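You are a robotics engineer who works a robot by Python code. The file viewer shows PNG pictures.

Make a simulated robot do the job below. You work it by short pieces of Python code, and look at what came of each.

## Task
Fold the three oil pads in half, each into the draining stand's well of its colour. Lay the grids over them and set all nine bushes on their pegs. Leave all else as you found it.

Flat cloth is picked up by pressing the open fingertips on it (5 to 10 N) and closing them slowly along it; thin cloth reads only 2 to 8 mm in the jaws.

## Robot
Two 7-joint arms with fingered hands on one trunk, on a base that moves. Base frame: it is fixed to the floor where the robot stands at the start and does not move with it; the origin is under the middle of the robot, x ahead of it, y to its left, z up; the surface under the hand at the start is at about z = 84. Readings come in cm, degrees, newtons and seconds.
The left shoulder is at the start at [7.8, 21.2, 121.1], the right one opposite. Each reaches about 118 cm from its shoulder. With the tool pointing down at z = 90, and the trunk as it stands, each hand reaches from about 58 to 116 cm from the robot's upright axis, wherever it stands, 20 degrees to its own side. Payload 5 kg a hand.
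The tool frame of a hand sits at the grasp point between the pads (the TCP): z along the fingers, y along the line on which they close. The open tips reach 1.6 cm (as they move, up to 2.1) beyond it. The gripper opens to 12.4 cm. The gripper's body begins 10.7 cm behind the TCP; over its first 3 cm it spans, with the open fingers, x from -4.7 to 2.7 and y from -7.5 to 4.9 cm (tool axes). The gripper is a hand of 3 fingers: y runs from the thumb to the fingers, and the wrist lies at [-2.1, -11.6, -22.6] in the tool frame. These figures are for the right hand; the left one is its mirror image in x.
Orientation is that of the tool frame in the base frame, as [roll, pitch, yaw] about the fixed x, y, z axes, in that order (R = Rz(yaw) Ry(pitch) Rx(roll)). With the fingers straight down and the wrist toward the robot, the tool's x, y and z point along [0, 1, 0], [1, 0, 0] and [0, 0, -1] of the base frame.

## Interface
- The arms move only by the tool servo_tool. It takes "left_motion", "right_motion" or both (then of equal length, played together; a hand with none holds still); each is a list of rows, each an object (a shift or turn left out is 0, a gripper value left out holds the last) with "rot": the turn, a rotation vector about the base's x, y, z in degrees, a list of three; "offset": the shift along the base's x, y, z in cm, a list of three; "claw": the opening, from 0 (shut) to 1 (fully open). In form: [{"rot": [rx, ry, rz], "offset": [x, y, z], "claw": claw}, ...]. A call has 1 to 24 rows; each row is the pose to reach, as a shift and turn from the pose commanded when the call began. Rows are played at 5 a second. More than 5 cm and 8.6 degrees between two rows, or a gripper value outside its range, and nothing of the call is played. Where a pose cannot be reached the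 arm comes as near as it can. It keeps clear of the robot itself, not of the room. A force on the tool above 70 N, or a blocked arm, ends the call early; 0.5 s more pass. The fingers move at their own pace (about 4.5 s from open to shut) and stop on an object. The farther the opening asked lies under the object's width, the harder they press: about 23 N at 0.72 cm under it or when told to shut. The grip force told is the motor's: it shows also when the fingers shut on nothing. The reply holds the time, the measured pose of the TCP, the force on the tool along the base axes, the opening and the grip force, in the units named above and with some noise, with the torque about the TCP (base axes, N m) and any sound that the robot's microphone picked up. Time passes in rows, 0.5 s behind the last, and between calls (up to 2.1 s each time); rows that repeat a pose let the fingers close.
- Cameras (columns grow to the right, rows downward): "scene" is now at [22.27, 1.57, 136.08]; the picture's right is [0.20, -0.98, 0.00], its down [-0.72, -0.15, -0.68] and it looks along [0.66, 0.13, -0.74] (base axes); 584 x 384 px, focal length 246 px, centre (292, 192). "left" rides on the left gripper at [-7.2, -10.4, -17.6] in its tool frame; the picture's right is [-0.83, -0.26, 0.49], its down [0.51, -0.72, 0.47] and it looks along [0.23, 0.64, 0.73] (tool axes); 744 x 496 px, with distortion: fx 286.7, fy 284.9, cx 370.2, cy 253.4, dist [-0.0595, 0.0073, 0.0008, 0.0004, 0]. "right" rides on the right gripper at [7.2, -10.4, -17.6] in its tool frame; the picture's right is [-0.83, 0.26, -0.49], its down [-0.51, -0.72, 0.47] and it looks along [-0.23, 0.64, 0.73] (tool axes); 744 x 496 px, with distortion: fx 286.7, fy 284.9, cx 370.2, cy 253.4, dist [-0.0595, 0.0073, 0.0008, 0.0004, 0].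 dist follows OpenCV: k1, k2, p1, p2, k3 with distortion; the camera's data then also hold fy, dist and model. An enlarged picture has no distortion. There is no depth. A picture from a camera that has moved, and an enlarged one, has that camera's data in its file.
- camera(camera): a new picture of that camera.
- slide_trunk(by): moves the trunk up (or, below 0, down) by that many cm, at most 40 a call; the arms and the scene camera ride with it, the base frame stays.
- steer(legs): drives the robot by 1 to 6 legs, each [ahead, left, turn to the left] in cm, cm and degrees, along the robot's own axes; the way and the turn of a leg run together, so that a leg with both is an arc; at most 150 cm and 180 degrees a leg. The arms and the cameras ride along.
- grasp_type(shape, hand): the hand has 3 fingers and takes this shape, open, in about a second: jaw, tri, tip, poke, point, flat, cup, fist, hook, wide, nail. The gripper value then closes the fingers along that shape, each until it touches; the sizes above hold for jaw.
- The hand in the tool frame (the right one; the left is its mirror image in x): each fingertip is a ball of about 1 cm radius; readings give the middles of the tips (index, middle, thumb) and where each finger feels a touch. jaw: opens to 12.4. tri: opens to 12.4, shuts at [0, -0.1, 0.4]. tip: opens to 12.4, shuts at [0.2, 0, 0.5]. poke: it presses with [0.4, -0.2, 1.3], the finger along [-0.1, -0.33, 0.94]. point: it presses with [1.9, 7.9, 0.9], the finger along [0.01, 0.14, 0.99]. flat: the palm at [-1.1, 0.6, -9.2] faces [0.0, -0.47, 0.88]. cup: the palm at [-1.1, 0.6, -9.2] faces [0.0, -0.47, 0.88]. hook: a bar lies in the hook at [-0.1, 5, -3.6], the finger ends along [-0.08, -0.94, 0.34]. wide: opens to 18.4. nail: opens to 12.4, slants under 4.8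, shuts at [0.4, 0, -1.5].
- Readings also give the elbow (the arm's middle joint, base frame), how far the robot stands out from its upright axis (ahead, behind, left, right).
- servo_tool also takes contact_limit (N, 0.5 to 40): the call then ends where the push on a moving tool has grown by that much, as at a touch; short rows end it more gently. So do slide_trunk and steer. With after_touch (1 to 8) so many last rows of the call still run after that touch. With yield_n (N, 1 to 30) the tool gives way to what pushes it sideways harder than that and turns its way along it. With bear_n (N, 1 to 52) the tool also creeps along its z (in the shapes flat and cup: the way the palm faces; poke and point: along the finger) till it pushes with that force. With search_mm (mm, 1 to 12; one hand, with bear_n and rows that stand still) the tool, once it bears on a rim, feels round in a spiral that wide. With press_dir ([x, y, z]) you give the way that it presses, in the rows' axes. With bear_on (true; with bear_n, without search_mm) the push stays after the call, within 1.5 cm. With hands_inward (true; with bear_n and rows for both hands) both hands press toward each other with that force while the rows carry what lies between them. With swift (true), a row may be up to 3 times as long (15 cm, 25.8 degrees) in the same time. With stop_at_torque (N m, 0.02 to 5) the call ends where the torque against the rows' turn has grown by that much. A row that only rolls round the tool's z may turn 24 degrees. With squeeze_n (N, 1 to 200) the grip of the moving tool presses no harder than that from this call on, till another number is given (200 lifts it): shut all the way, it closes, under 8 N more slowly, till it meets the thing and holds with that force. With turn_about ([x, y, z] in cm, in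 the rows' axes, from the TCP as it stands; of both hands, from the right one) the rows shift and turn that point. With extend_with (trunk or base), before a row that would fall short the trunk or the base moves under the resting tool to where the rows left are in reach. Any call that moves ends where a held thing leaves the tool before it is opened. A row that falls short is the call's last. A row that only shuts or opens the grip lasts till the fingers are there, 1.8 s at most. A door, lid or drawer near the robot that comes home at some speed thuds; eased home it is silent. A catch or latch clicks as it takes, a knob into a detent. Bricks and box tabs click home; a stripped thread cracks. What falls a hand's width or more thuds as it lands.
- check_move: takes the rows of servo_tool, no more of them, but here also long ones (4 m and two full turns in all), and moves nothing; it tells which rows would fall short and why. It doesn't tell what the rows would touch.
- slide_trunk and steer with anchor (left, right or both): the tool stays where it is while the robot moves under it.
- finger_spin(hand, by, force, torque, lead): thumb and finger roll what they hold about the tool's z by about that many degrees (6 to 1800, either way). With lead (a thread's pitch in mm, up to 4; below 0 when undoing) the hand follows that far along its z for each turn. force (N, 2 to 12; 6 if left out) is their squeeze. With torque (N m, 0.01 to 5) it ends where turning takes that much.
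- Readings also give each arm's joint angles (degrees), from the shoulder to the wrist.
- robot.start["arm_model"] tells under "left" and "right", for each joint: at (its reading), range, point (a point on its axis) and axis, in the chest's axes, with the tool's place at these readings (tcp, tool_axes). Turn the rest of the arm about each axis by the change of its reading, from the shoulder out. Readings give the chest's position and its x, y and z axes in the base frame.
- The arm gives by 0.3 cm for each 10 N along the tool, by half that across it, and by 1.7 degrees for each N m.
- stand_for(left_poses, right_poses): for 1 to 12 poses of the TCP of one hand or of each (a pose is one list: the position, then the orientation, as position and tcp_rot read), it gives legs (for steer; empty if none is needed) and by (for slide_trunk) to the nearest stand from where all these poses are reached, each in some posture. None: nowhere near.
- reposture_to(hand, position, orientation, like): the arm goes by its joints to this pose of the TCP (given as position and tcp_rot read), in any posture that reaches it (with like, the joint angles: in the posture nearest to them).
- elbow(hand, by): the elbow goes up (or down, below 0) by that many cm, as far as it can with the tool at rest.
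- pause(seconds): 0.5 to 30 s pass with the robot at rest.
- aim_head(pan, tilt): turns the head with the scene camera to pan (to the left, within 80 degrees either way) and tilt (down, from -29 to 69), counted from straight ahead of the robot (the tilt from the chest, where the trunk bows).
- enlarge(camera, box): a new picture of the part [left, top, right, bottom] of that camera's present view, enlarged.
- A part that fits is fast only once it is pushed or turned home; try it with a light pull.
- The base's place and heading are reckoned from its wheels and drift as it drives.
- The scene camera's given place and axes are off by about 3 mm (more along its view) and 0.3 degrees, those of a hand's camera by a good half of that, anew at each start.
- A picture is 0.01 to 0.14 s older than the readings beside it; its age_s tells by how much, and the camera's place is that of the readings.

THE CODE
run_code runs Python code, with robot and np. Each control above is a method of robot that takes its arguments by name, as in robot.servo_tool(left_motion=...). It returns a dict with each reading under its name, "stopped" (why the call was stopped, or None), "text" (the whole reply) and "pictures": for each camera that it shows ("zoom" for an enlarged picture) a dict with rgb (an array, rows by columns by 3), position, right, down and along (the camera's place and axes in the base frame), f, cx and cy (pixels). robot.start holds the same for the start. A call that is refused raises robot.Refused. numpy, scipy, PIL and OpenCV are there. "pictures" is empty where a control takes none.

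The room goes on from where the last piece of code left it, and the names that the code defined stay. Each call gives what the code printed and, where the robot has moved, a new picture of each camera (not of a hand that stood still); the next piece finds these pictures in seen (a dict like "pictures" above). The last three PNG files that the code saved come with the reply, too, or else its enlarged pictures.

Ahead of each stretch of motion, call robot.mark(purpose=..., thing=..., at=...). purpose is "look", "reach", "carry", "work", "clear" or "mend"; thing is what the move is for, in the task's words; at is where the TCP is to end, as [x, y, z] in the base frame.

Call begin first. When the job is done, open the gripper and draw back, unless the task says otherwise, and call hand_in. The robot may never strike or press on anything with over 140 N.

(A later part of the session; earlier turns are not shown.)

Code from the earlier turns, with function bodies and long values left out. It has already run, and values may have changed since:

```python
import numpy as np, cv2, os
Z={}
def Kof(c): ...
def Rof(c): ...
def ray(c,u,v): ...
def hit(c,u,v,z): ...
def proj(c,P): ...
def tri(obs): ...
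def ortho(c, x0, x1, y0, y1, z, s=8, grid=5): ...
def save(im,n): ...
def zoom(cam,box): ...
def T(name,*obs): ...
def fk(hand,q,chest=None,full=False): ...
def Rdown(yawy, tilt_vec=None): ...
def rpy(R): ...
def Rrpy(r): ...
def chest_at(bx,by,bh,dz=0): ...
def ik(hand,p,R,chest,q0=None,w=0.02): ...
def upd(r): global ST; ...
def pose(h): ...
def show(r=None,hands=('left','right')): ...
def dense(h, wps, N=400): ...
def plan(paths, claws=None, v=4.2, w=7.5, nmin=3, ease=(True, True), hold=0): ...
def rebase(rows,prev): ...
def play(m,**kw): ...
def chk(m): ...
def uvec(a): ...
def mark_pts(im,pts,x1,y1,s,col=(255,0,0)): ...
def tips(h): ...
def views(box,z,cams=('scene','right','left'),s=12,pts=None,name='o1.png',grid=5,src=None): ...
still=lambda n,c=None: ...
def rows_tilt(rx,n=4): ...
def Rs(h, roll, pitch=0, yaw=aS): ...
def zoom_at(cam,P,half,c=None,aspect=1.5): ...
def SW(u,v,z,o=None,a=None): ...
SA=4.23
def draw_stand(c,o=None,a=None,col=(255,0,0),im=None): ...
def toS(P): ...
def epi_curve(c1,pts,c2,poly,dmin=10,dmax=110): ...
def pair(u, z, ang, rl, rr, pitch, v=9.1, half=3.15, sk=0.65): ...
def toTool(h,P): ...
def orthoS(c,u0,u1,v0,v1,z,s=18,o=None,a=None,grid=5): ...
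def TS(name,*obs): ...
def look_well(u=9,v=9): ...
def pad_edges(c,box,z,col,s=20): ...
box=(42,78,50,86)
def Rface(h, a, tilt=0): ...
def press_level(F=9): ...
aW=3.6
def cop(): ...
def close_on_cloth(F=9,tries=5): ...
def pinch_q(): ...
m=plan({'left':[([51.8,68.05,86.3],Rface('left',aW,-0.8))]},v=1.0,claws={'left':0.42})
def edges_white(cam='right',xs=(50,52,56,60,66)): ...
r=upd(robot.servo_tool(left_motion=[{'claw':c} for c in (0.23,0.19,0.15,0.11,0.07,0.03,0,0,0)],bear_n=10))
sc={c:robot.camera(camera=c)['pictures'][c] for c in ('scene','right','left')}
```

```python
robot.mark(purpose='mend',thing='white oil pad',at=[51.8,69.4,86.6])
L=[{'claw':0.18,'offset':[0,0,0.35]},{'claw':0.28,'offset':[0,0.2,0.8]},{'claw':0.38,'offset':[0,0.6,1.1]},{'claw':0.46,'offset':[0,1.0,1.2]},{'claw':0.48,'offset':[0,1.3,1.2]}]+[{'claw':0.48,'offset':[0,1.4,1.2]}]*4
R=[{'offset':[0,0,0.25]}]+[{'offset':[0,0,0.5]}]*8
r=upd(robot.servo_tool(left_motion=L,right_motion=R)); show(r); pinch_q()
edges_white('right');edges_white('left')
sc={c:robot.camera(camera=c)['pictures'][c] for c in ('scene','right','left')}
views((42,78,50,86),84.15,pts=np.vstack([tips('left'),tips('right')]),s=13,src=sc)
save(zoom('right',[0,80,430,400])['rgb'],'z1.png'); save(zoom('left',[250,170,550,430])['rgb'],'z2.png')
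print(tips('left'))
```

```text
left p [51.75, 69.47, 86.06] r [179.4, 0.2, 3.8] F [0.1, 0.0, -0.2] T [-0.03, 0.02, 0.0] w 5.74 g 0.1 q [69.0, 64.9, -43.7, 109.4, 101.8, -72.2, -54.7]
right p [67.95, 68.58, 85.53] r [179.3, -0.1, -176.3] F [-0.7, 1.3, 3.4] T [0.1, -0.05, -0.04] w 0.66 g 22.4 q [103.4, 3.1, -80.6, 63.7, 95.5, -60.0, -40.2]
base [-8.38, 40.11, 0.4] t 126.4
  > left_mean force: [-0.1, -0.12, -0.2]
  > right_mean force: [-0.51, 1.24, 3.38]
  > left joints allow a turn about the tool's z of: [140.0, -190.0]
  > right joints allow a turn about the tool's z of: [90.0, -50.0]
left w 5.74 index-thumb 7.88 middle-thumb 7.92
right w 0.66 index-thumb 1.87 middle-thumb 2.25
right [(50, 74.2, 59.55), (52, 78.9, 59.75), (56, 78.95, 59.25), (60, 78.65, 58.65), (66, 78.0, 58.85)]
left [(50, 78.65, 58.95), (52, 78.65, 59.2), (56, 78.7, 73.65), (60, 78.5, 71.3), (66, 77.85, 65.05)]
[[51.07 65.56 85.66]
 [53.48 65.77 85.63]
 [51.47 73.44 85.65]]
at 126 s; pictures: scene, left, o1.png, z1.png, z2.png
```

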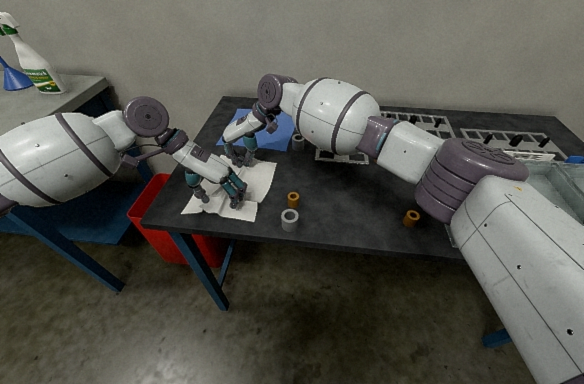

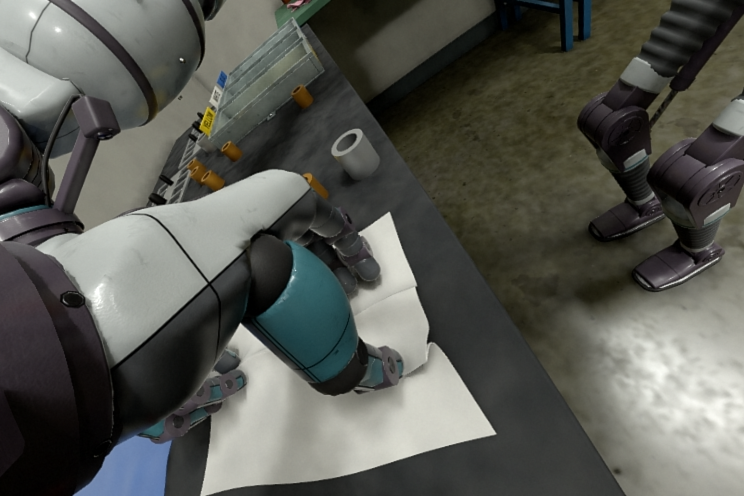

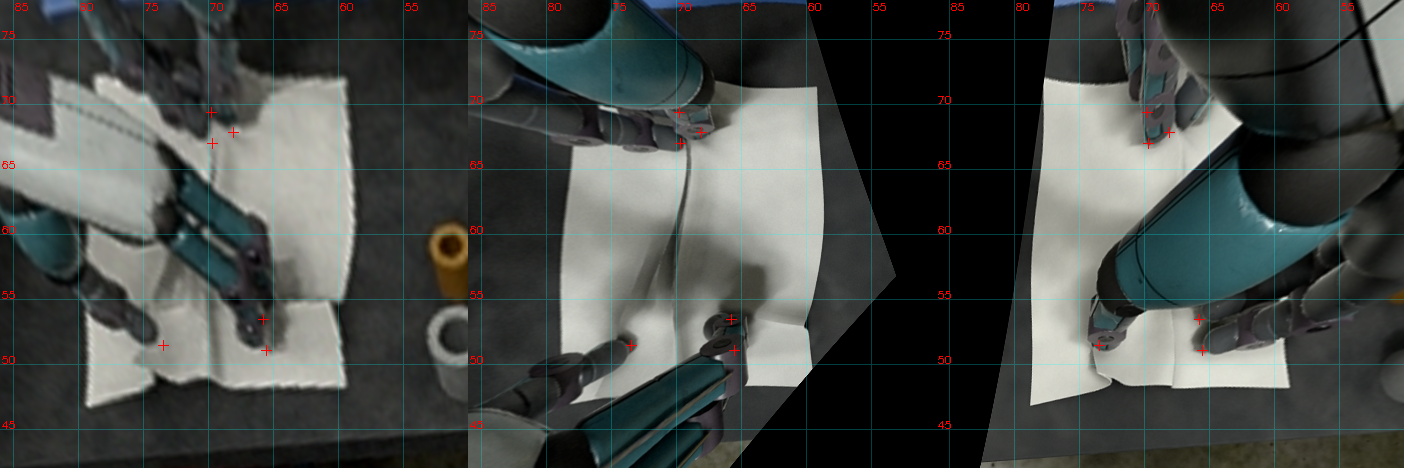

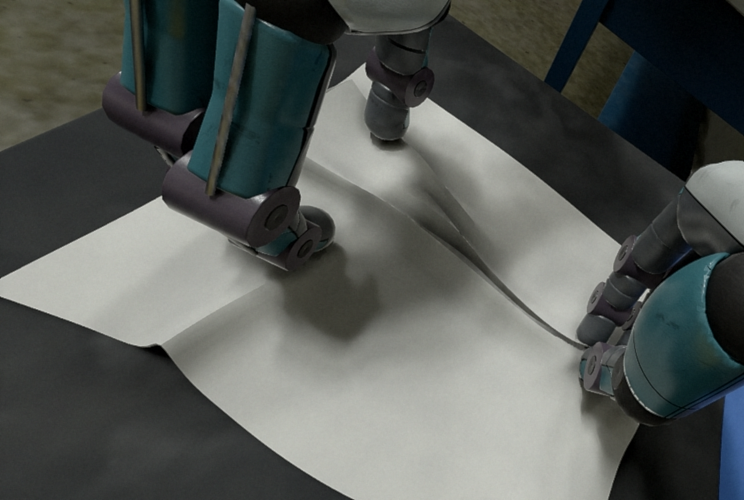

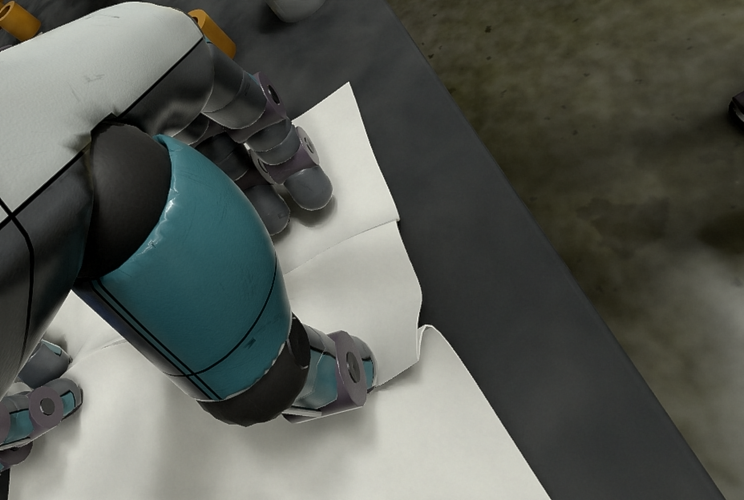

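```python
robot.mark(purpose='mend',thing='white oil pad',at=[51.8,69.3,85.7])
m=plan({'left':[([51.75,69.5,87.6],None)]},v=1.0)
m2=[dict(r_,claw=0.47) for r_ in m['left_motion']]
o=np.array(m2[-1]['offset'])
m2+=[{'offset':(o+[0,0.3,0]).tolist(),'claw':0.72}]*5+[{'offset':(o+[0,0.4,-1.0]).tolist(),'claw':0.72},{'offset':(o+[0,0.4,-1.7]).tolist(),'claw':0.72},{'offset':(o+[0,0.4,-1.9]).tolist(),'claw':0.72}]
m2+=[{'offset':(o+[0,0.4-0.7*f,-1.9]).tolist(),'claw':0.72-0.42*f} for f in np.linspace(0,1,9)[1:]]
r=upd(robot.servo_tool(left_motion=m2)); show(r); pinch_q()
edges_white('right');edges_white('left')
sc={c:robot.camera(camera=c)['pictures'][c] for c in ('scene','right','left')}
views((42,78,50,86),84.15,pts=np.vstack([tips('left'),tips('right')]),s=13,src=sc)
save(zoom('right',[0,80,430,400])['rgb'],'z1.png'); save(zoom('left',[250,170,550,430])['rgb'],'z2.png')
print(tips('left'))
```

```text
STOPPED: stopped in row 17 (left hand): the held thing left the tool; the commanded pose is now the measured one
left p [51.77, 69.5, 85.7] r [179.4, 0.2, 3.8] F [0.1, 0.4, -0.4] T [-0.1, 0.02, -0.01] w 5.56 g 0.0 q [68.4, 64.7, -43.4, 109.2, 101.5, -72.1, -54.9]
right p [67.93, 68.6, 85.58] r [179.4, -0.1, -176.3] F [0.0, 0.9, 2.1] T [0.05, 0.02, 0.01] w 0.63 g 23.2 q [103.4, 3.1, -80.6, 63.7, 95.4, -60.0, -40.1]
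base [-8.38, 40.11, 0.4] t 131.5
  > left joints allow a turn about the tool's z of: [140.0, -190.0]
  > stopped in row 17 (left hand): the held thing left the tool; the commanded pose is now the measured one
left w 5.56 index-thumb 7.74 middle-thumb 7.84
right w 0.63 index-thumb 1.87 middle-thumb 2.25
right [(50, 64.45, 59.5), (52, 64.45, 59.7), (56, 62.9, 59.25), (60, 69.7, 58.65), (66, 69.05, 58.85)]
left [(50, 78.45, 59.0), (52, 78.5, 59.1), (56, 78.65, 73.8), (60, 78.5, 71.2), (66, 77.85, 64.95)]
[[51.11 65.62 85.19]
 [53.57 65.79 85.27]
 [51.48 73.35 85.43]]
at 131 s; pictures: scene, left, o1.png, z1.png, z2.png
```

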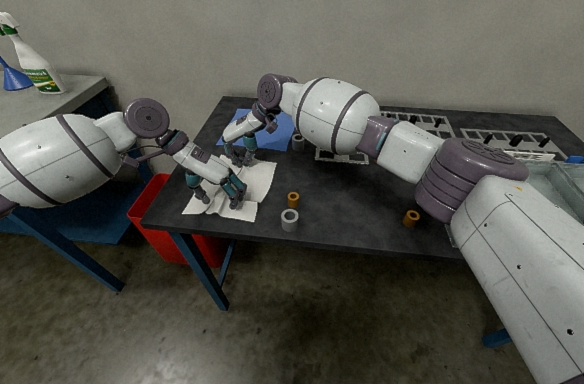

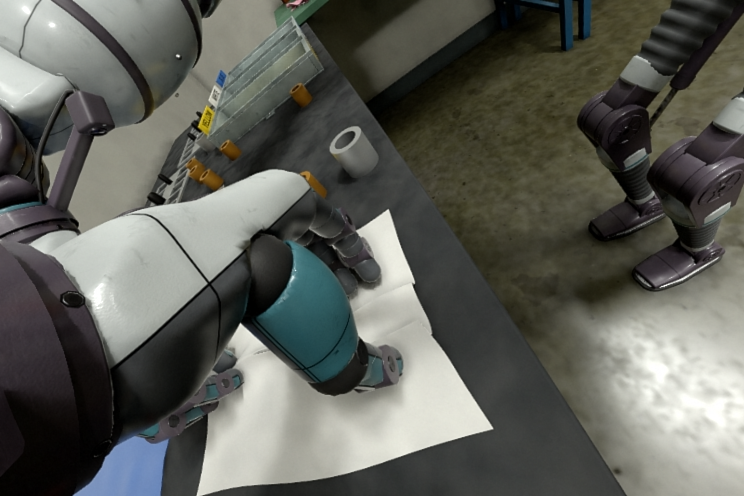

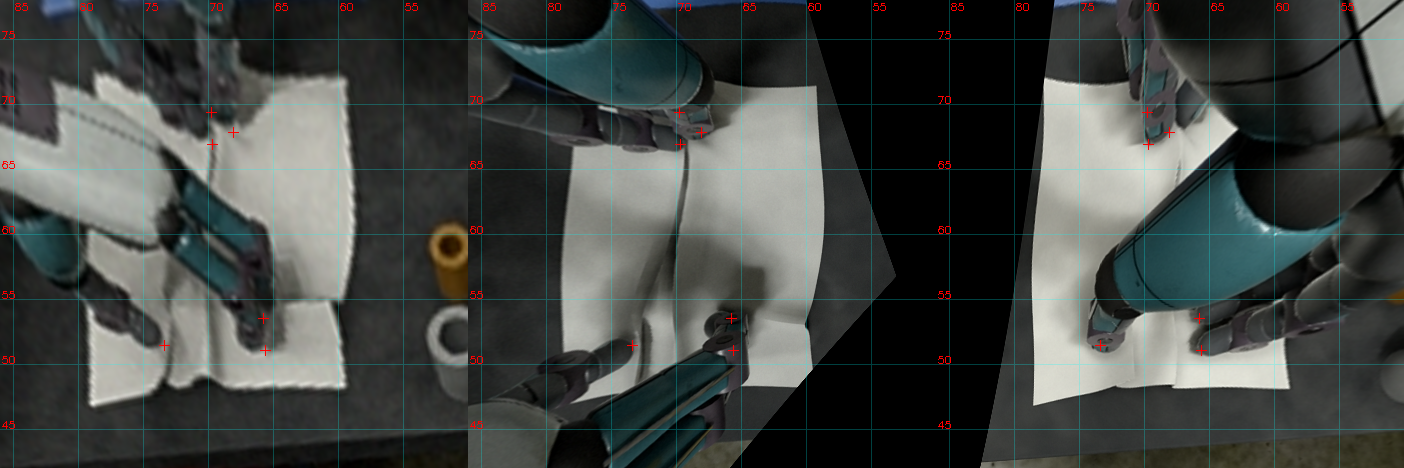

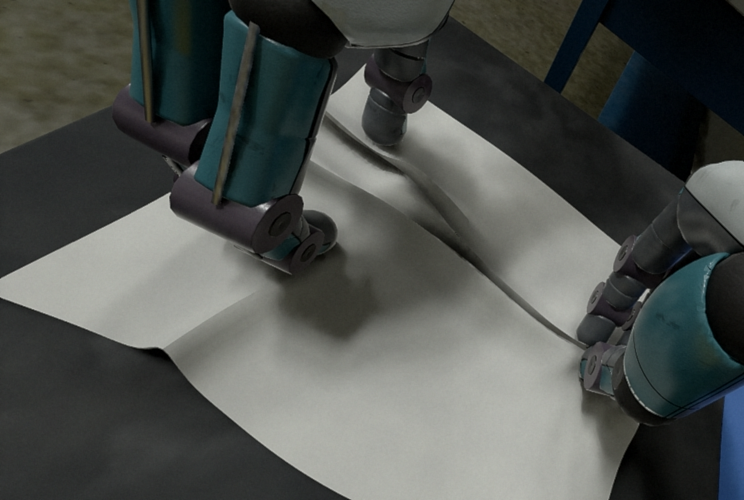

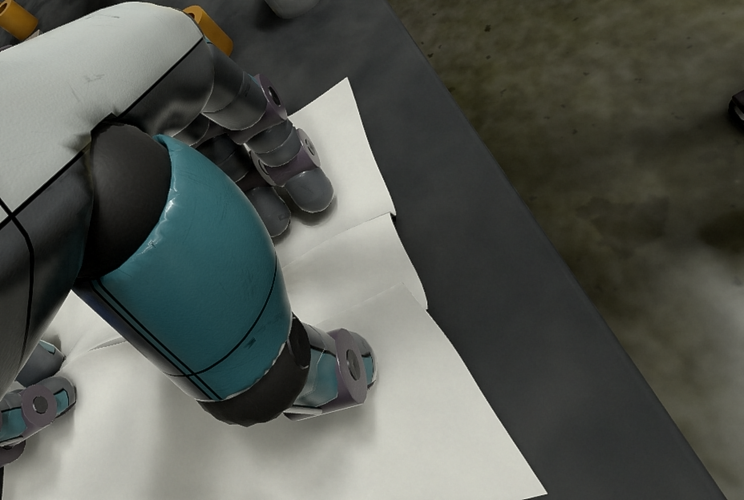

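```python
r=upd(robot.servo_tool(left_motion=[{'offset':[0,-0.25*f,-0.03],'claw':0.45-0.28*f} for f in np.linspace(0,1,7)[1:]])); show(r,['left']); pinch_q()
edges_white('left',xs=(49,50,52,54))
sc={c:robot.camera(camera=c)['pictures'][c] for c in ('scene','right','left')}
views((42,78,50,86),84.15,pts=np.vstack([tips('left'),tips('right')]),s=13,src=sc)
save(zoom('right',[0,80,430,400])['rgb'],'z1.png'); save(zoom('left',[250,170,550,430])['rgb'],'z2.png')
print(tips('left'))
```

```text
left p [51.74, 69.25, 85.77] r [179.4, 0.2, 3.8] F [-0.1, 0.5, -0.3] T [-0.11, -0.02, 0.01] w 1.5 g 0.7 q [68.5, 64.5, -43.4, 109.4, 101.3, -72.2, -54.5]
base [-8.38, 40.11, 0.4] t 136.2
  > left joints allow a turn about the tool's z of: [140.0, -190.0]
left w 1.5 index-thumb 3.43 middle-thumb 3.68
right w 0.63 index-thumb 1.87 middle-thumb 2.25
left [(49, 76.95, 59.6), (50, 77.0, 59.6), (52, 77.25, 59.3), (54, 77.5, 72.65)]
[[51.03 67.59 85.39]
 [53.43 67.77 85.41]
 [51.61 70.97 85.5 ]]
at 136 s; pictures: scene, left, o1.png, z1.png, z2.png
```

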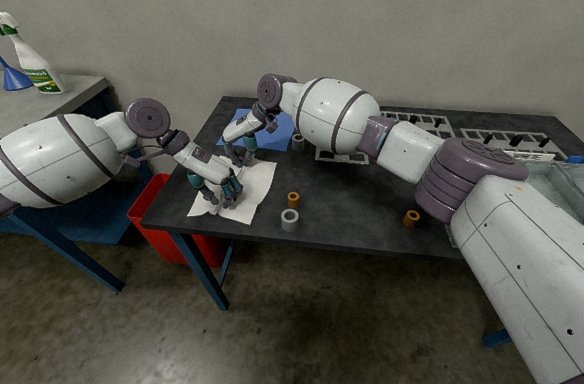

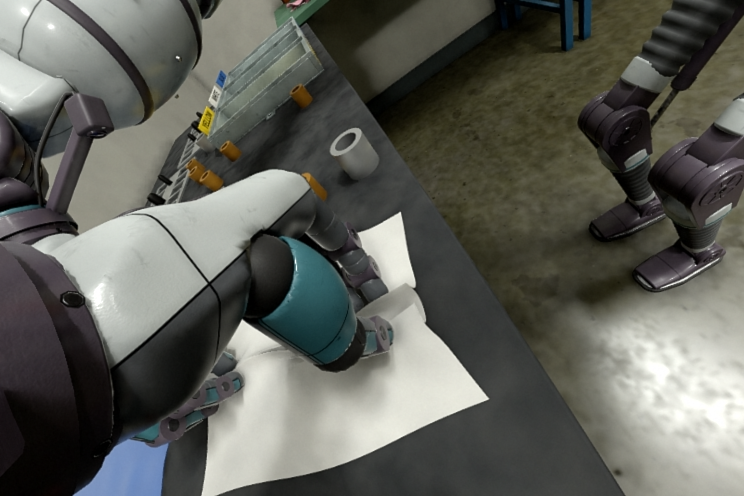

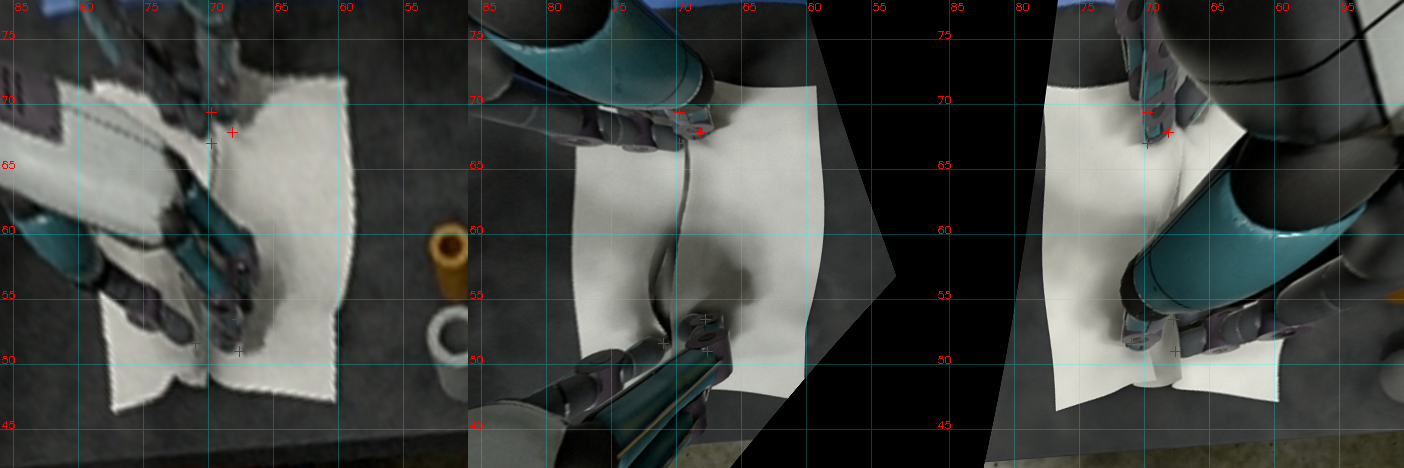

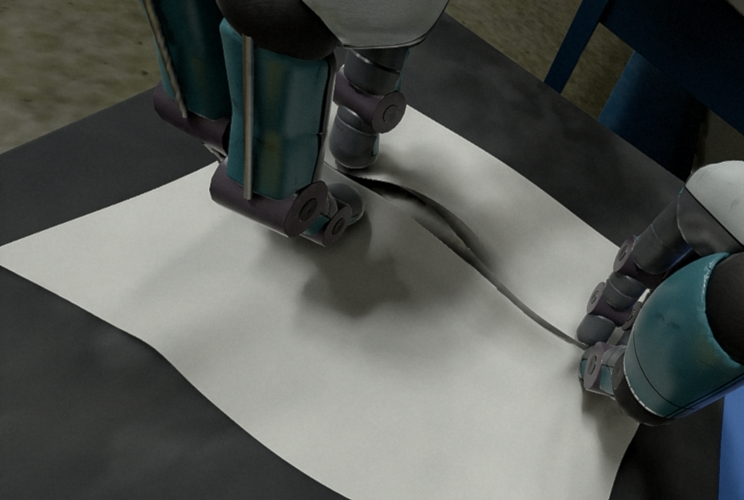

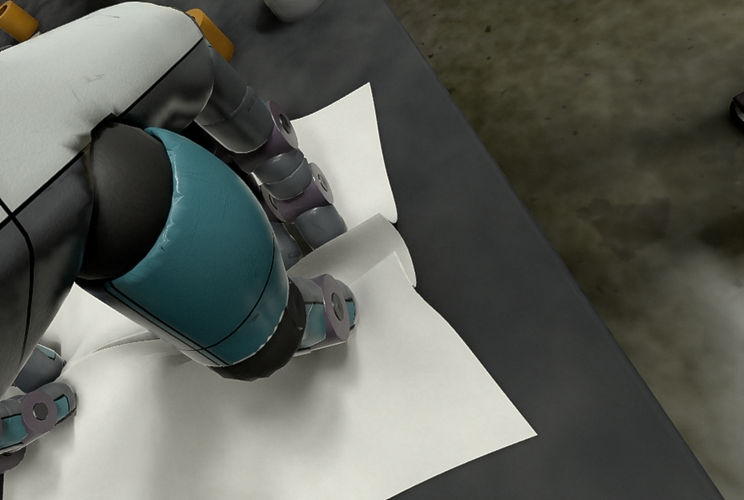

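```python
r=upd(robot.servo_tool(left_motion=[{'offset':[0,0,0]}]*5+[{'offset':[0,-0.15,0],'claw':0.09},{'offset':[0,-0.3,0],'claw':0.05},{'offset':[0,-0.4,0],'claw':0.0},{'offset':[0,-0.4,0],'claw':0.0},{'offset':[0,-0.4,0],'claw':0.0}],bear_n=8)); show(r,['left']); pinch_q()
edges_white('left',xs=(49,50,52,54))
sc={c:robot.camera(camera=c)['pictures'][c] for c in ('scene','right','left')}
views((42,78,50,86),84.15,pts=np.vstack([tips('left'),tips('right')]),s=13,src=sc)
save(zoom('left',[250,170,550,430])['rgb'],'z2.png')
print(tips('left'))
```

```text
left p [51.65, 68.91, 85.39] r [179.5, 0.2, 3.9] F [-1.6, 2.8, 9.5] T [0.08, 0.06, 0.0] w 0.66 g 22.7 q [68.3, 64.1, -43.6, 109.5, 100.6, -72.0, -54.1]
base [-8.38, 40.11, 0.4] t 138.7
  > left_mean force: [-1.86, 3.24, 8.32]
  > right_mean force: [-0.17, 0.66, 2.99]
  > left joints allow a turn about the tool's z of: [140.0, -190.0]
left w 0.66 index-thumb 2.04 middle-thumb 2.46
right w 0.24 index-thumb 1.86 middle-thumb 2.18
left [(49, 76.15, 59.45), (50, 76.3, 59.55), (52, 76.6, 60.75), (54, 76.95, 71.95)]
[[51.01 67.87 85.14]
 [53.29 68.05 85.09]
 [51.59 69.83 85.16]]
at 139 s; pictures: scene, right, left, o1.png, z2.png
```

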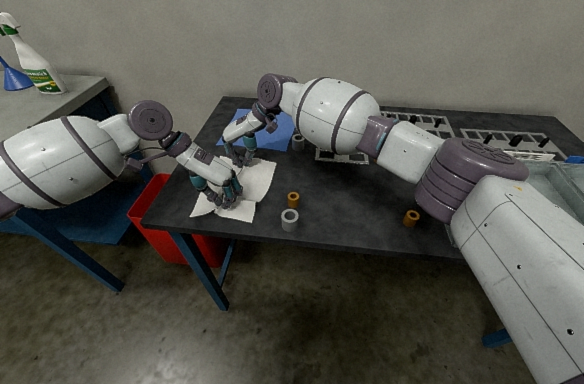

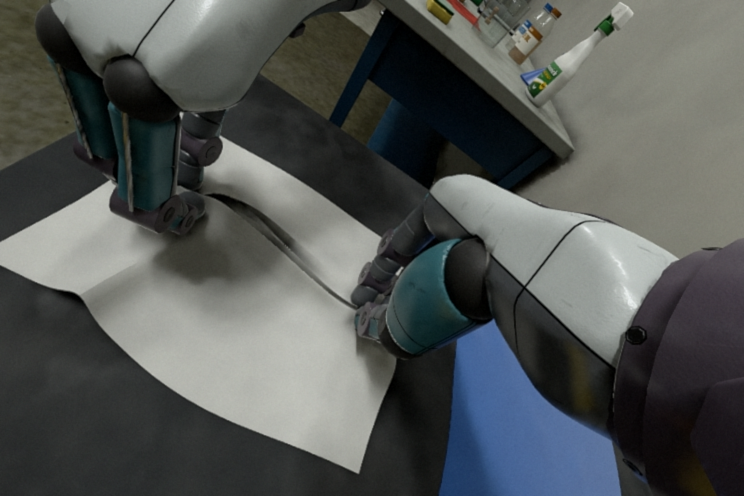

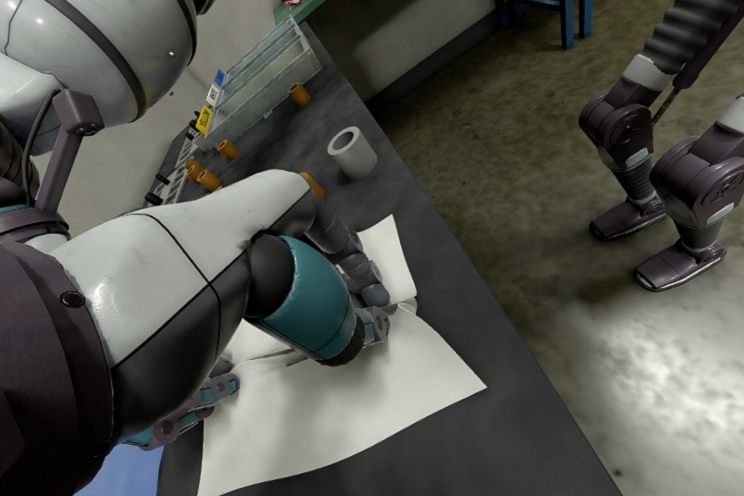

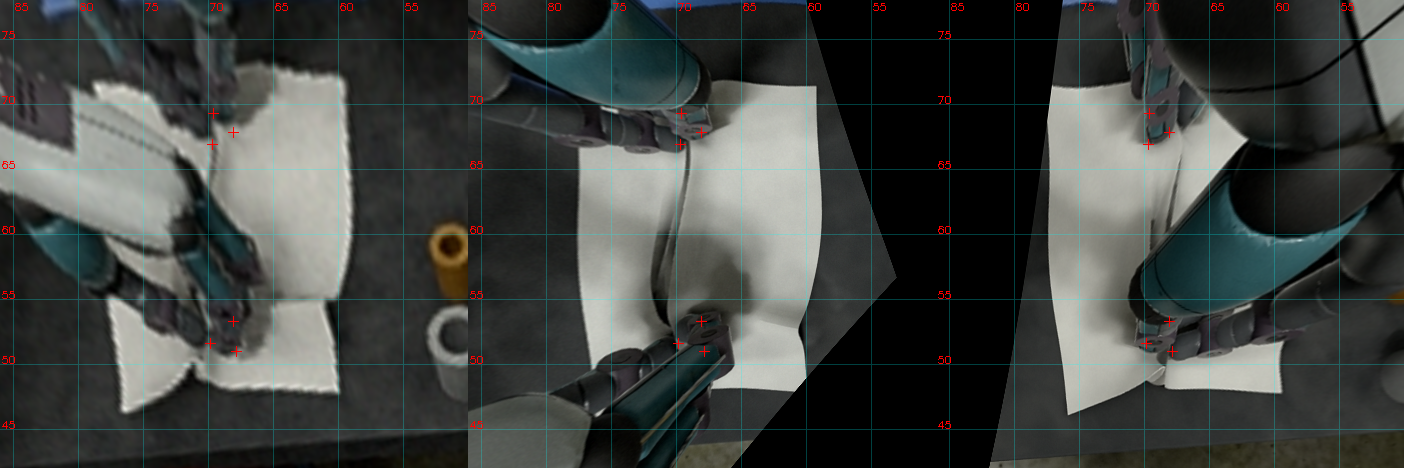

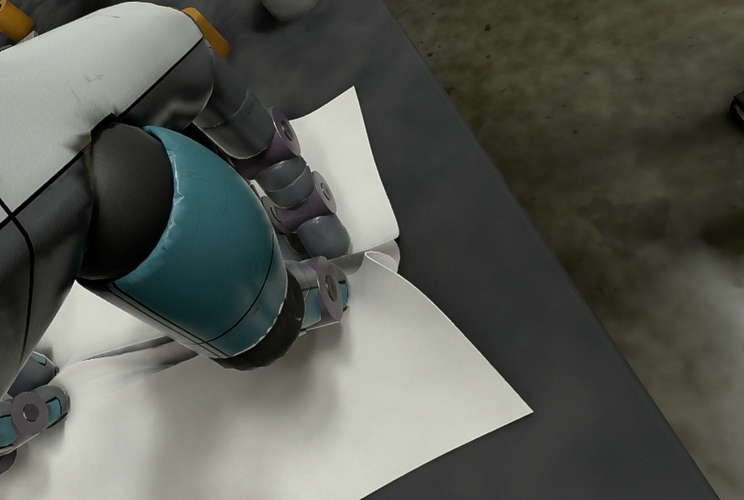

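```python
pl,_=pose('left'); pr,_=pose('right')
robot.mark(purpose='carry',thing='white oil pad',at=(pr+[-0.4,0,15]).tolist())
m=plan({'left':[(pl+[0.4,-0.1,2.5],None),(pl+[0.4,-0.3,15.6],Rface('left',3.0))],'right':[(pr+[-0.4,0.2,2.0],None),(pr+[-0.4,0.7,15.1],Rface('right',3.0))]},v=1.6,hold=2)
r=play(m); show(r); pinch_q()
z1=zoom_at('scene',(pl+pr)/2+[0,0,10],42); save(cv2.convertScaleAbs(z1['rgb'],alpha=1.1),'z1.png')
```

```text
left p [52.11, 68.5, 100.63] r [179.9, 0.0, 2.8] F [-0.1, 0.0, -0.4] T [-0.03, -0.02, 0.01] w 0.24 g 22.6 q [80.7, 63.6, -39.5, 111.5, 107.0, -83.8, -45.5]
right p [67.56, 69.31, 100.61] r [179.9, 0.0, -176.7] F [0.2, -0.2, -0.5] T [0.07, 0.05, 0.02] w 0.17 g 23.0 q [112.8, 2.9, -77.0, 66.7, 98.5, -67.2, -33.0]
base [-8.38, 40.11, 0.4] t 141.8
  > left_mean force: [-0.13, 0.2, -0.35]
  > right_mean force: [0.02, -0.27, -0.22]
  > left joints allow a turn about the tool's z of: [110.0, -190.0]
  > right joints allow a turn about the tool's z of: [70.0, -60.0]
left w 0.24 index-thumb 1.92 middle-thumb 2.20
right w 0.17 index-thumb 1.86 middle-thumb 2.18
at 142 s; pictures: scene, right, left, z1.png
```

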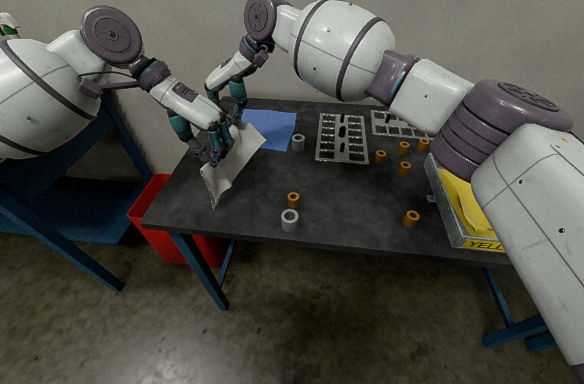

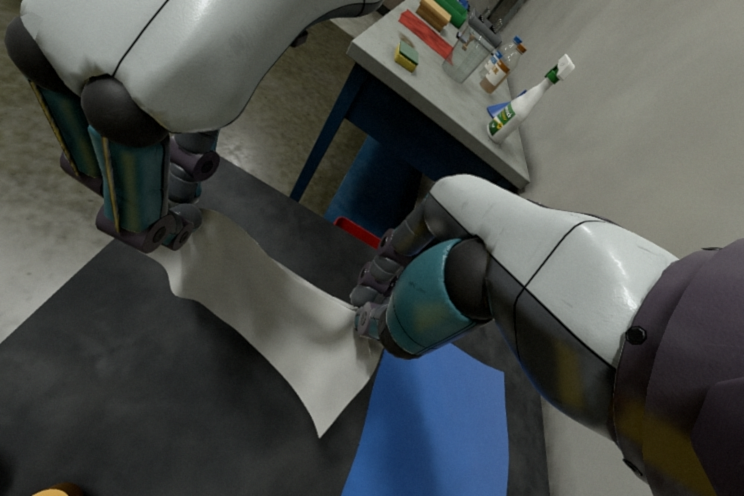

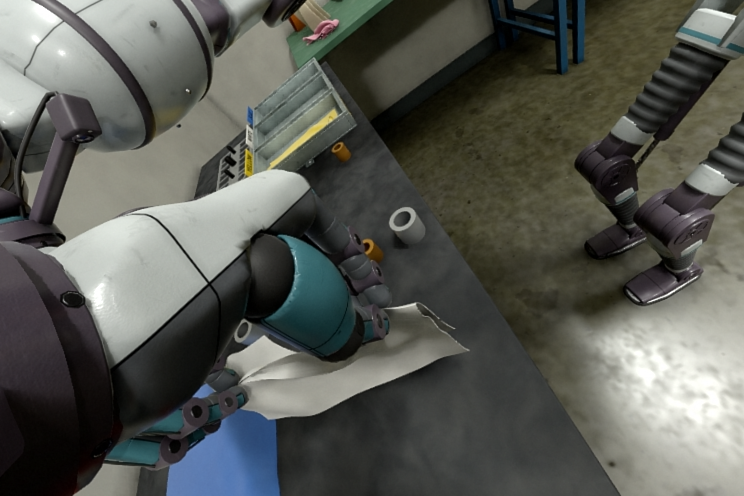

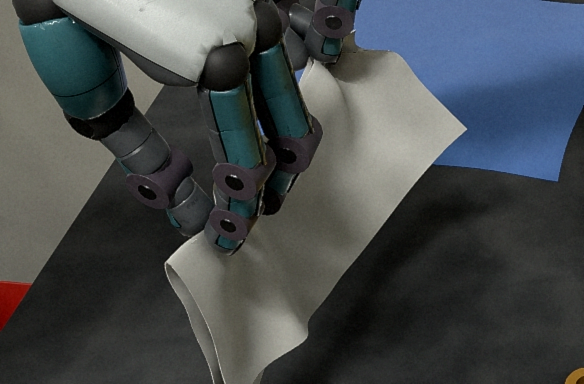

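```python
Z['y1']=zoom('scene',[180,105,300,215]); Z['y2']=zoom('right',[120,190,450,450]); Z['y3']=zoom('left',[215,270,485,440])
save(cv2.convertScaleAbs(Z['y1']['rgb'],alpha=1.2),'z1.png'); save(cv2.convertScaleAbs(Z['y2']['rgb'],alpha=1.3),'z2.png'); save(Z['y3']['rgb'],'z3.png')
```

```text
at 143 s; pictures: z1.png, z2.png, z3.png
```

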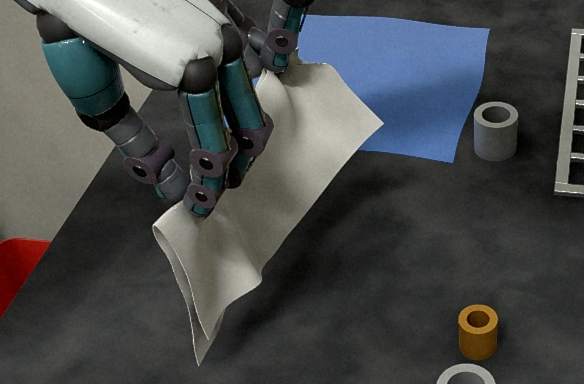

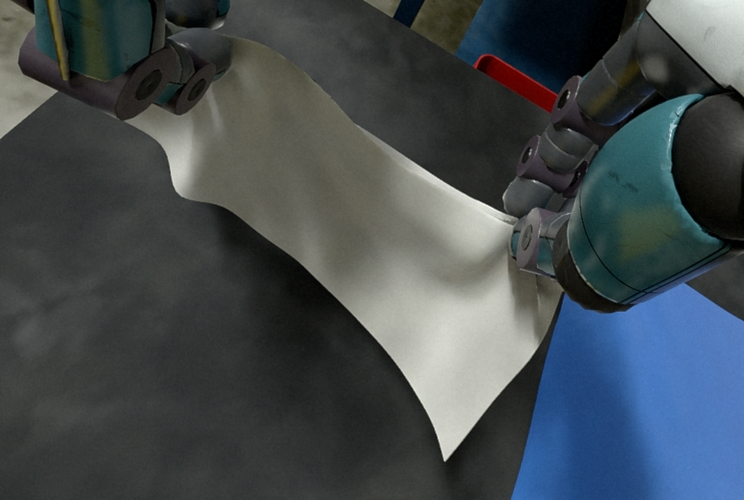

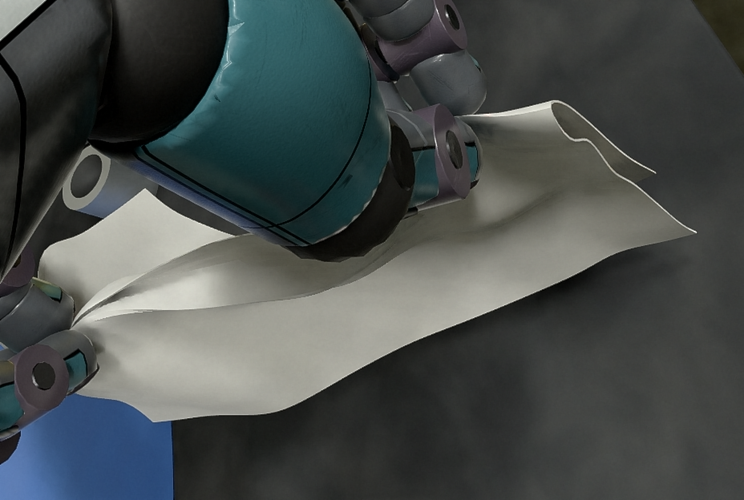

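```python
T('far right corner',('y1',383,124),('y2',445,461),('y3',146,189))
T('near left corner',('y1',199,365),('y3',696,233))
T('near right corner',('y1',207,343),('y3',655,173))
T('near apex',('y1',153,227),('y3',555,101))
T('right bulge',('y1',262,281),('y2',180,196))
epi_curve(Z['y1'],[(360,146),(335,180),(310,215),(285,250)],Z['y2'],[(445,461),(425,405),(390,355),(340,305),(300,263),(250,228),(220,205),(180,196)])
for z in (89,90,91,92): print(z,hit(Z['y3'],155,421,z),hit(Z['y3'],280,411,z),hit(Z['y3'],420,338,z))
```

```text
far right corner [69.45 61.27 94.34] [0.09 0.1  0.08]
near left corner [48.22 69.89 86.57] [0.09 0.09]
near right corner [48.16 68.35 89.72] [0.24 0.24]
near apex [ 48.31  69.43 100.42] [0.19 0.19]
right bulge [53.82 66.49 90.45] [0.01 0.01]
(360, 146) [68.16 63.08 92.71] stand [ 20.9  -51.68  92.71] 0.2
(335, 180) [65.82 64.72 90.72] stand [ 18.68 -53.49  90.72] 0.4
(310, 215) [62.64 65.99 89.38] stand [ 15.61 -54.99  89.38] 0.2
(285, 250) [59.46 67.17 88.18] stand [ 12.53 -56.4   88.18] 0.3
89 [74.17 69.24 89.  ] [67.04 70.85 89.  ] [59.81 70.26 89.  ]
90 [73.15 69.55 90.  ] [66.27 71.12 90.  ] [59.28 70.55 90.  ]
91 [72.13 69.87 91.  ] [65.49 71.38 91.  ] [58.75 70.83 91.  ]
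92 [71.11 70.19 92.  ] [64.72 71.64 92.  ] [58.23 71.11 92.  ]
at 143 s; pictures: none, as the robot has not moved
```

```python
def foldpair(c,a,tilt,half=7.75):
    return (c-half*uvec(a),Rface('left',a,tilt)),(c+half*uvec(a),Rface('right',a,tilt))
walk=np.array([3,-40,0.])
c0=(pose('left')[0]+pose('right')[0])/2
W=[foldpair(c0+[0.5,-3,4],3.3,0),foldpair(c0+[2,-14,5],3.6,0),foldpair(SW(14.4,30,105.5)-walk,SA,-5)]
m=plan({'left':[w[0] for w in W],'right':[w[1] for w in W]},v=3.0)
chk(m)
robot.mark(purpose='carry',thing='white oil pad',at=(W[-1][1][0]+walk).tolist())
r=play(m); show(r)
if not r['stopped']:
    r=upd(robot.steer(legs=[[2.7,-40,0]])); show(r); pinch_q()
```

```text
20 rows: every row is in reach
left fingertips at the last pose, as now bent (base frame): [[56.2, 19.5, 105.1], [58.5, 19.9, 105.2], [56.9, 21.4, 105.2]]
right fingertips at the last pose, as now bent (base frame): [[71.5, 22.7, 104.9], [73.9, 22.6, 105.1], [72.4, 21.2, 105.3]]
left p [57.02, 20.57, 105.48] r [175.0, 0.2, 4.2] F [-0.1, 0.1, -0.5] T [-0.04, 0.0, 0.01] w 0.24 g 22.8 q [99.3, 14.8, -58.0, 98.8, 81.3, -76.8, -10.9]
right p [72.47, 21.73, 105.48] r [-174.8, 0.1, -176.2] F [-0.2, -0.3, -0.1] T [0.07, -0.03, -0.01] w 0.17 g 22.8 q [113.2, 40.8, -70.1, 77.1, 108.6, -86.9, -56.2]
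base [-8.38, 40.11, 0.4] t 147.2
  > left joints allow a turn about the tool's z of: [110.0, -130.0]
  > right joints allow a turn about the tool's z of: [70.0, -110.0]
left p [59.67, -19.67, 105.47] r [174.9, 0.2, 3.9] F [0.1, 0.5, -0.4] T [-0.1, 0.02, 0.0] w 0.24 g 22.7 q [99.3, 14.8, -58.0, 98.9, 81.3, -76.8, -10.9]
right p [75.14, -18.63, 105.48] r [-174.7, 0.1, -176.5] F [-0.2, 0.1, 0.2] T [-0.02, -0.04, -0.01] w 0.17 g 23.0 q [113.2, 40.8, -70.1, 77.1, 108.6, -87.0, -56.1]
base [-5.9, 0.01, 0.2] t 151.4
left w 0.24 index-thumb 1.92 middle-thumb 2.15
right w 0.17 index-thumb 1.86 middle-thumb 2.18
at 151 s; pictures: scene, right, left
```

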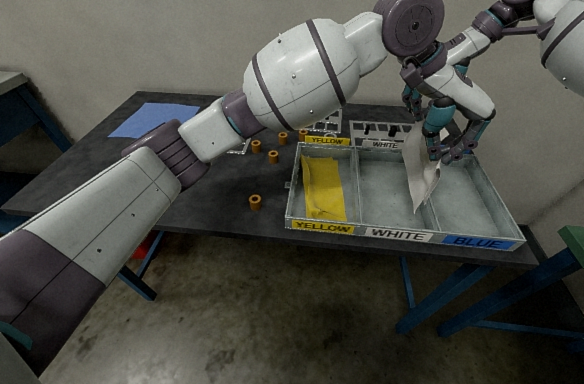

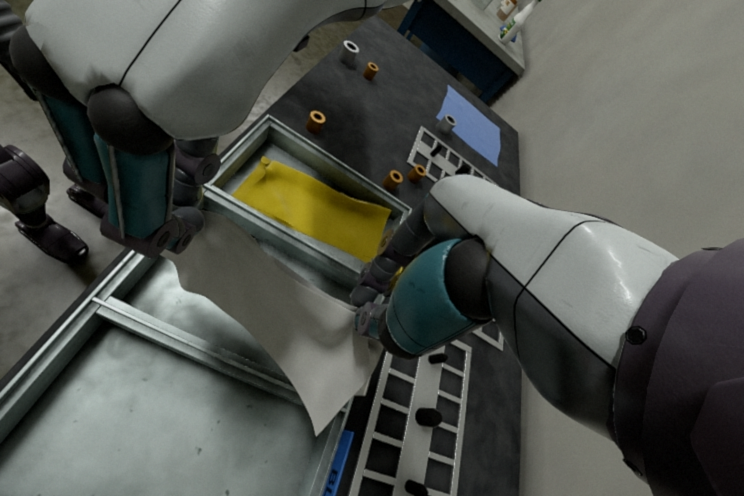

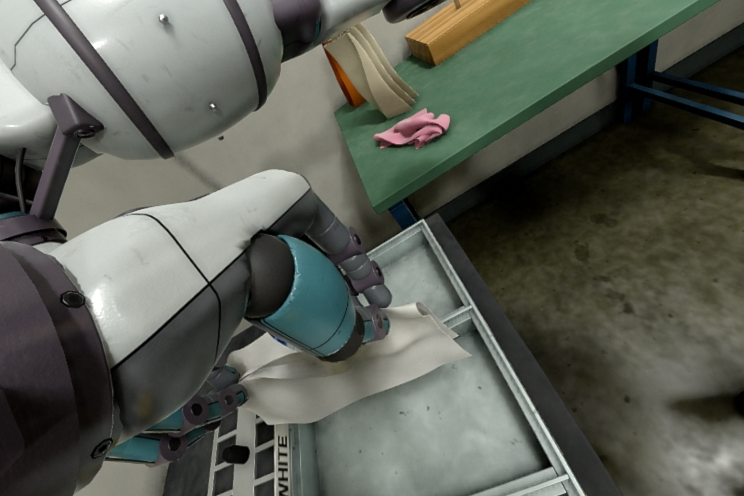

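```python
sc={c:robot.camera(camera=c)['pictures'][c] for c in ('scene','right','left')}
zs=zoom('scene',[275,120,535,270])
Z['y1']=zoom('scene',[370,110,490,225]); Z['y2']=zoom('right',[120,190,450,450]); Z['y3']=zoom('left',[215,270,485,440])
save(np.hstack([orthoS(c,-3,33,-3,57,89.15,s=9) for c in (zs,sc['right'],sc['left'])]),'o1.png')
save(cv2.convertScaleAbs(Z['y1']['rgb'],alpha=1.3),'z1.png'); save(Z['y3']['rgb'],'z3.png')
```

```text
at 153 s; pictures: o1.png, z1.png, z3.png
```

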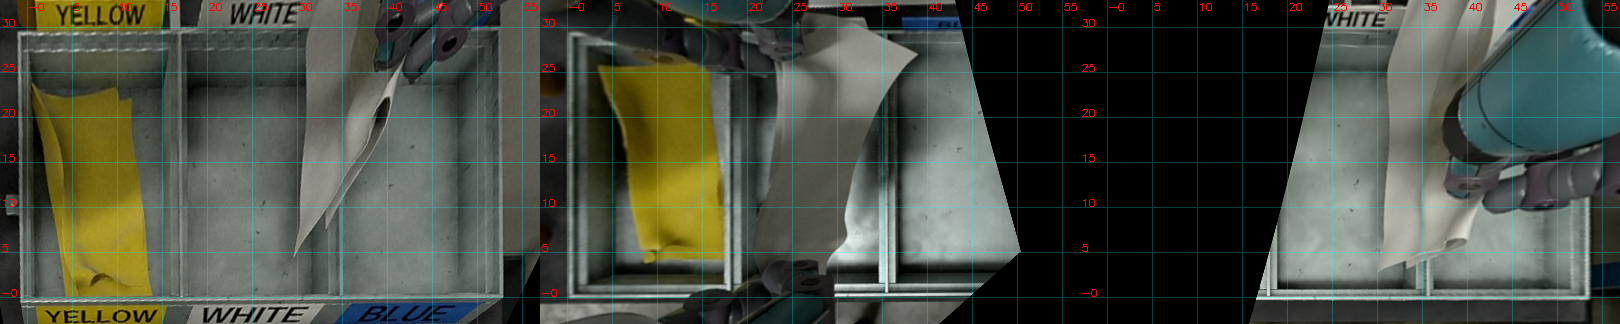

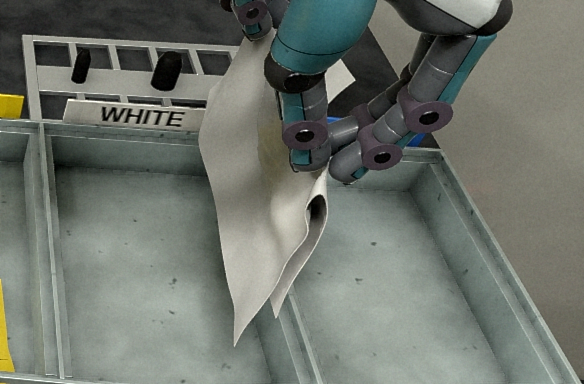

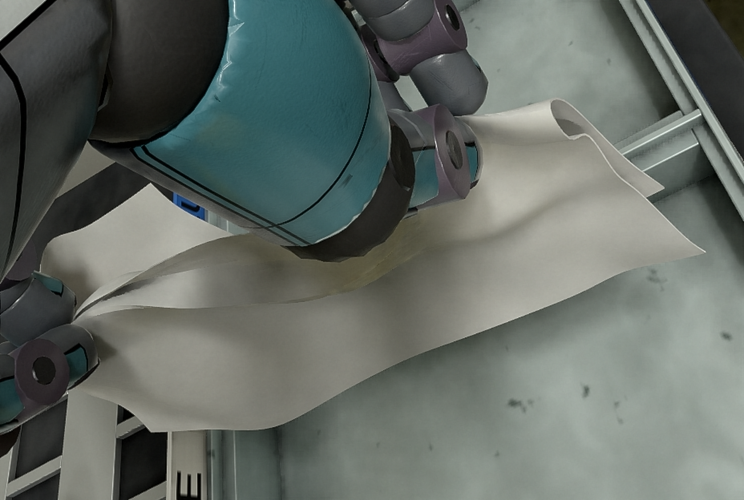

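```python
SO=np.array([51.0,10.35])
TS('near left',('y1',235,346),('y3',705,252))
TS('near right',('y1',277,318),('y3',663,188))
TS('apex',('y1',322,197),('y3',558,99))
TS('far left',('y1',199,140),('y3',152,432))
TS('far left b',('y1',209,95),('y3',152,432))
TS('far right',('y1',356,78),('y3',151,183))
epi_curve(Z['y1'],[(203,160),(212,195),(220,240),(227,285),(233,315)],Z['y3'],[(152,432),(260,429),(290,420),(370,378),(420,353),(560,302),(620,273),(705,252)])
print(toS(pose('left')[0]),toS(pose('right')[0]))
```

```text
near left stand [ 2.72 29.3  91.35] [0.31 0.31]
near right stand [ 2.64 30.75 94.74] [0.3 0.3]
apex stand [  2.74  29.27 105.23] [0.39 0.39]
far left stand [49.98 40.75 73.27] [0.55 0.55]
far left b stand [28.37 31.23 94.13] [0.44 0.44]
far right stand [ 20.94  37.7  101.61] [0.22 0.22]
(203, 160) [100.92 -26.46  72.54] stand [47.07 40.39 72.54] 1.6
(212, 195) [ 75.7  -19.91  87.98] stand [22.4  32.   87.98] 0.2
(220, 240) [ 73.67 -21.46  84.72] stand [20.26 33.39 84.72] 0.1
(227, 285) [ 68.92 -21.75  84.03] stand [15.5  33.34 84.03] 0.2
(233, 315) [ 64.32 -21.26  85.35] stand [10.95 32.5  85.35] 0.2
[  6.43  30.58 105.47] [ 21.94  30.68 105.48]
at 153 s; pictures: none, as the robot has not moved
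```

```python
W=[foldpair(SW(14.1,32.2,101.5),SA,-14,7.85),foldpair(SW(14.1,32.4,98.6),SA,-19,7.9),foldpair(SW(14.1,30.8,95),SA,-20,7.9)]
m=plan({'left':[w[0] for w in W],'right':[w[1] for w in W]},v=1.3,w=4,hold=1)
chk(m)
robot.mark(purpose='carry',thing='white oil pad',at=W[-1][1][0].tolist())
r=play(m); show(r); pinch_q()
def look3(P,hs=36,hh=110,al=1.2):
    Z['y1']=zoom_at('scene',P,hs); Z['y2']=zoom_at('right',P,hh); Z['y3']=zoom_at('left',P,hh)
    save(cv2.convertScaleAbs(Z['y1']['rgb'],alpha=al),'z1.png'); save(cv2.convertScaleAbs(Z['y2']['rgb'],alpha=al),'z2.png'); save(Z['y3']['rgb'],'z3.png')
look3(SW(13,31,88),50,130)
```

```text
12 rows: every row is in reach
left fingertips at the last pose, as now bent (base frame): [[58.6, -21.1, 94.9], [61.0, -20.6, 94.9], [59.4, -19.3, 94.5]]
right fingertips at the last pose, as now bent (base frame): [[74.2, -18.0, 94.2], [76.7, -18.0, 94.4], [75.1, -19.3, 95.0]]
left p [59.43, -19.91, 95.03] r [160.3, -0.2, 4.2] F [0.2, 0.4, -0.2] T [-0.06, 0.03, -0.01] w 0.21 g 22.7 q [83.4, 19.6, -55.7, 102.7, 78.0, -60.5, -21.2]
right p [75.18, -18.83, 95.02] r [-159.9, 0.0, -175.8] F [-0.1, 0.2, 0.1] T [0.01, -0.02, 0.02] w 0.17 g 23.6 q [110.9, 38.1, -77.9, 79.4, 95.9, -85.6, -53.7]
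base [-5.91, -0.02, 0.2] t 155.2
  > left joints allow a turn about the tool's z of: [110.0, -110.0]
  > right joints allow a turn about the tool's z of: [70.0, -120.0]
left w 0.21 index-thumb 2.06 middle-thumb 2.20
right w 0.17 index-thumb 1.85 middle-thumb 2.18
at 155 s; pictures: scene, right, left, z1.png, z2.png, z3.png
```

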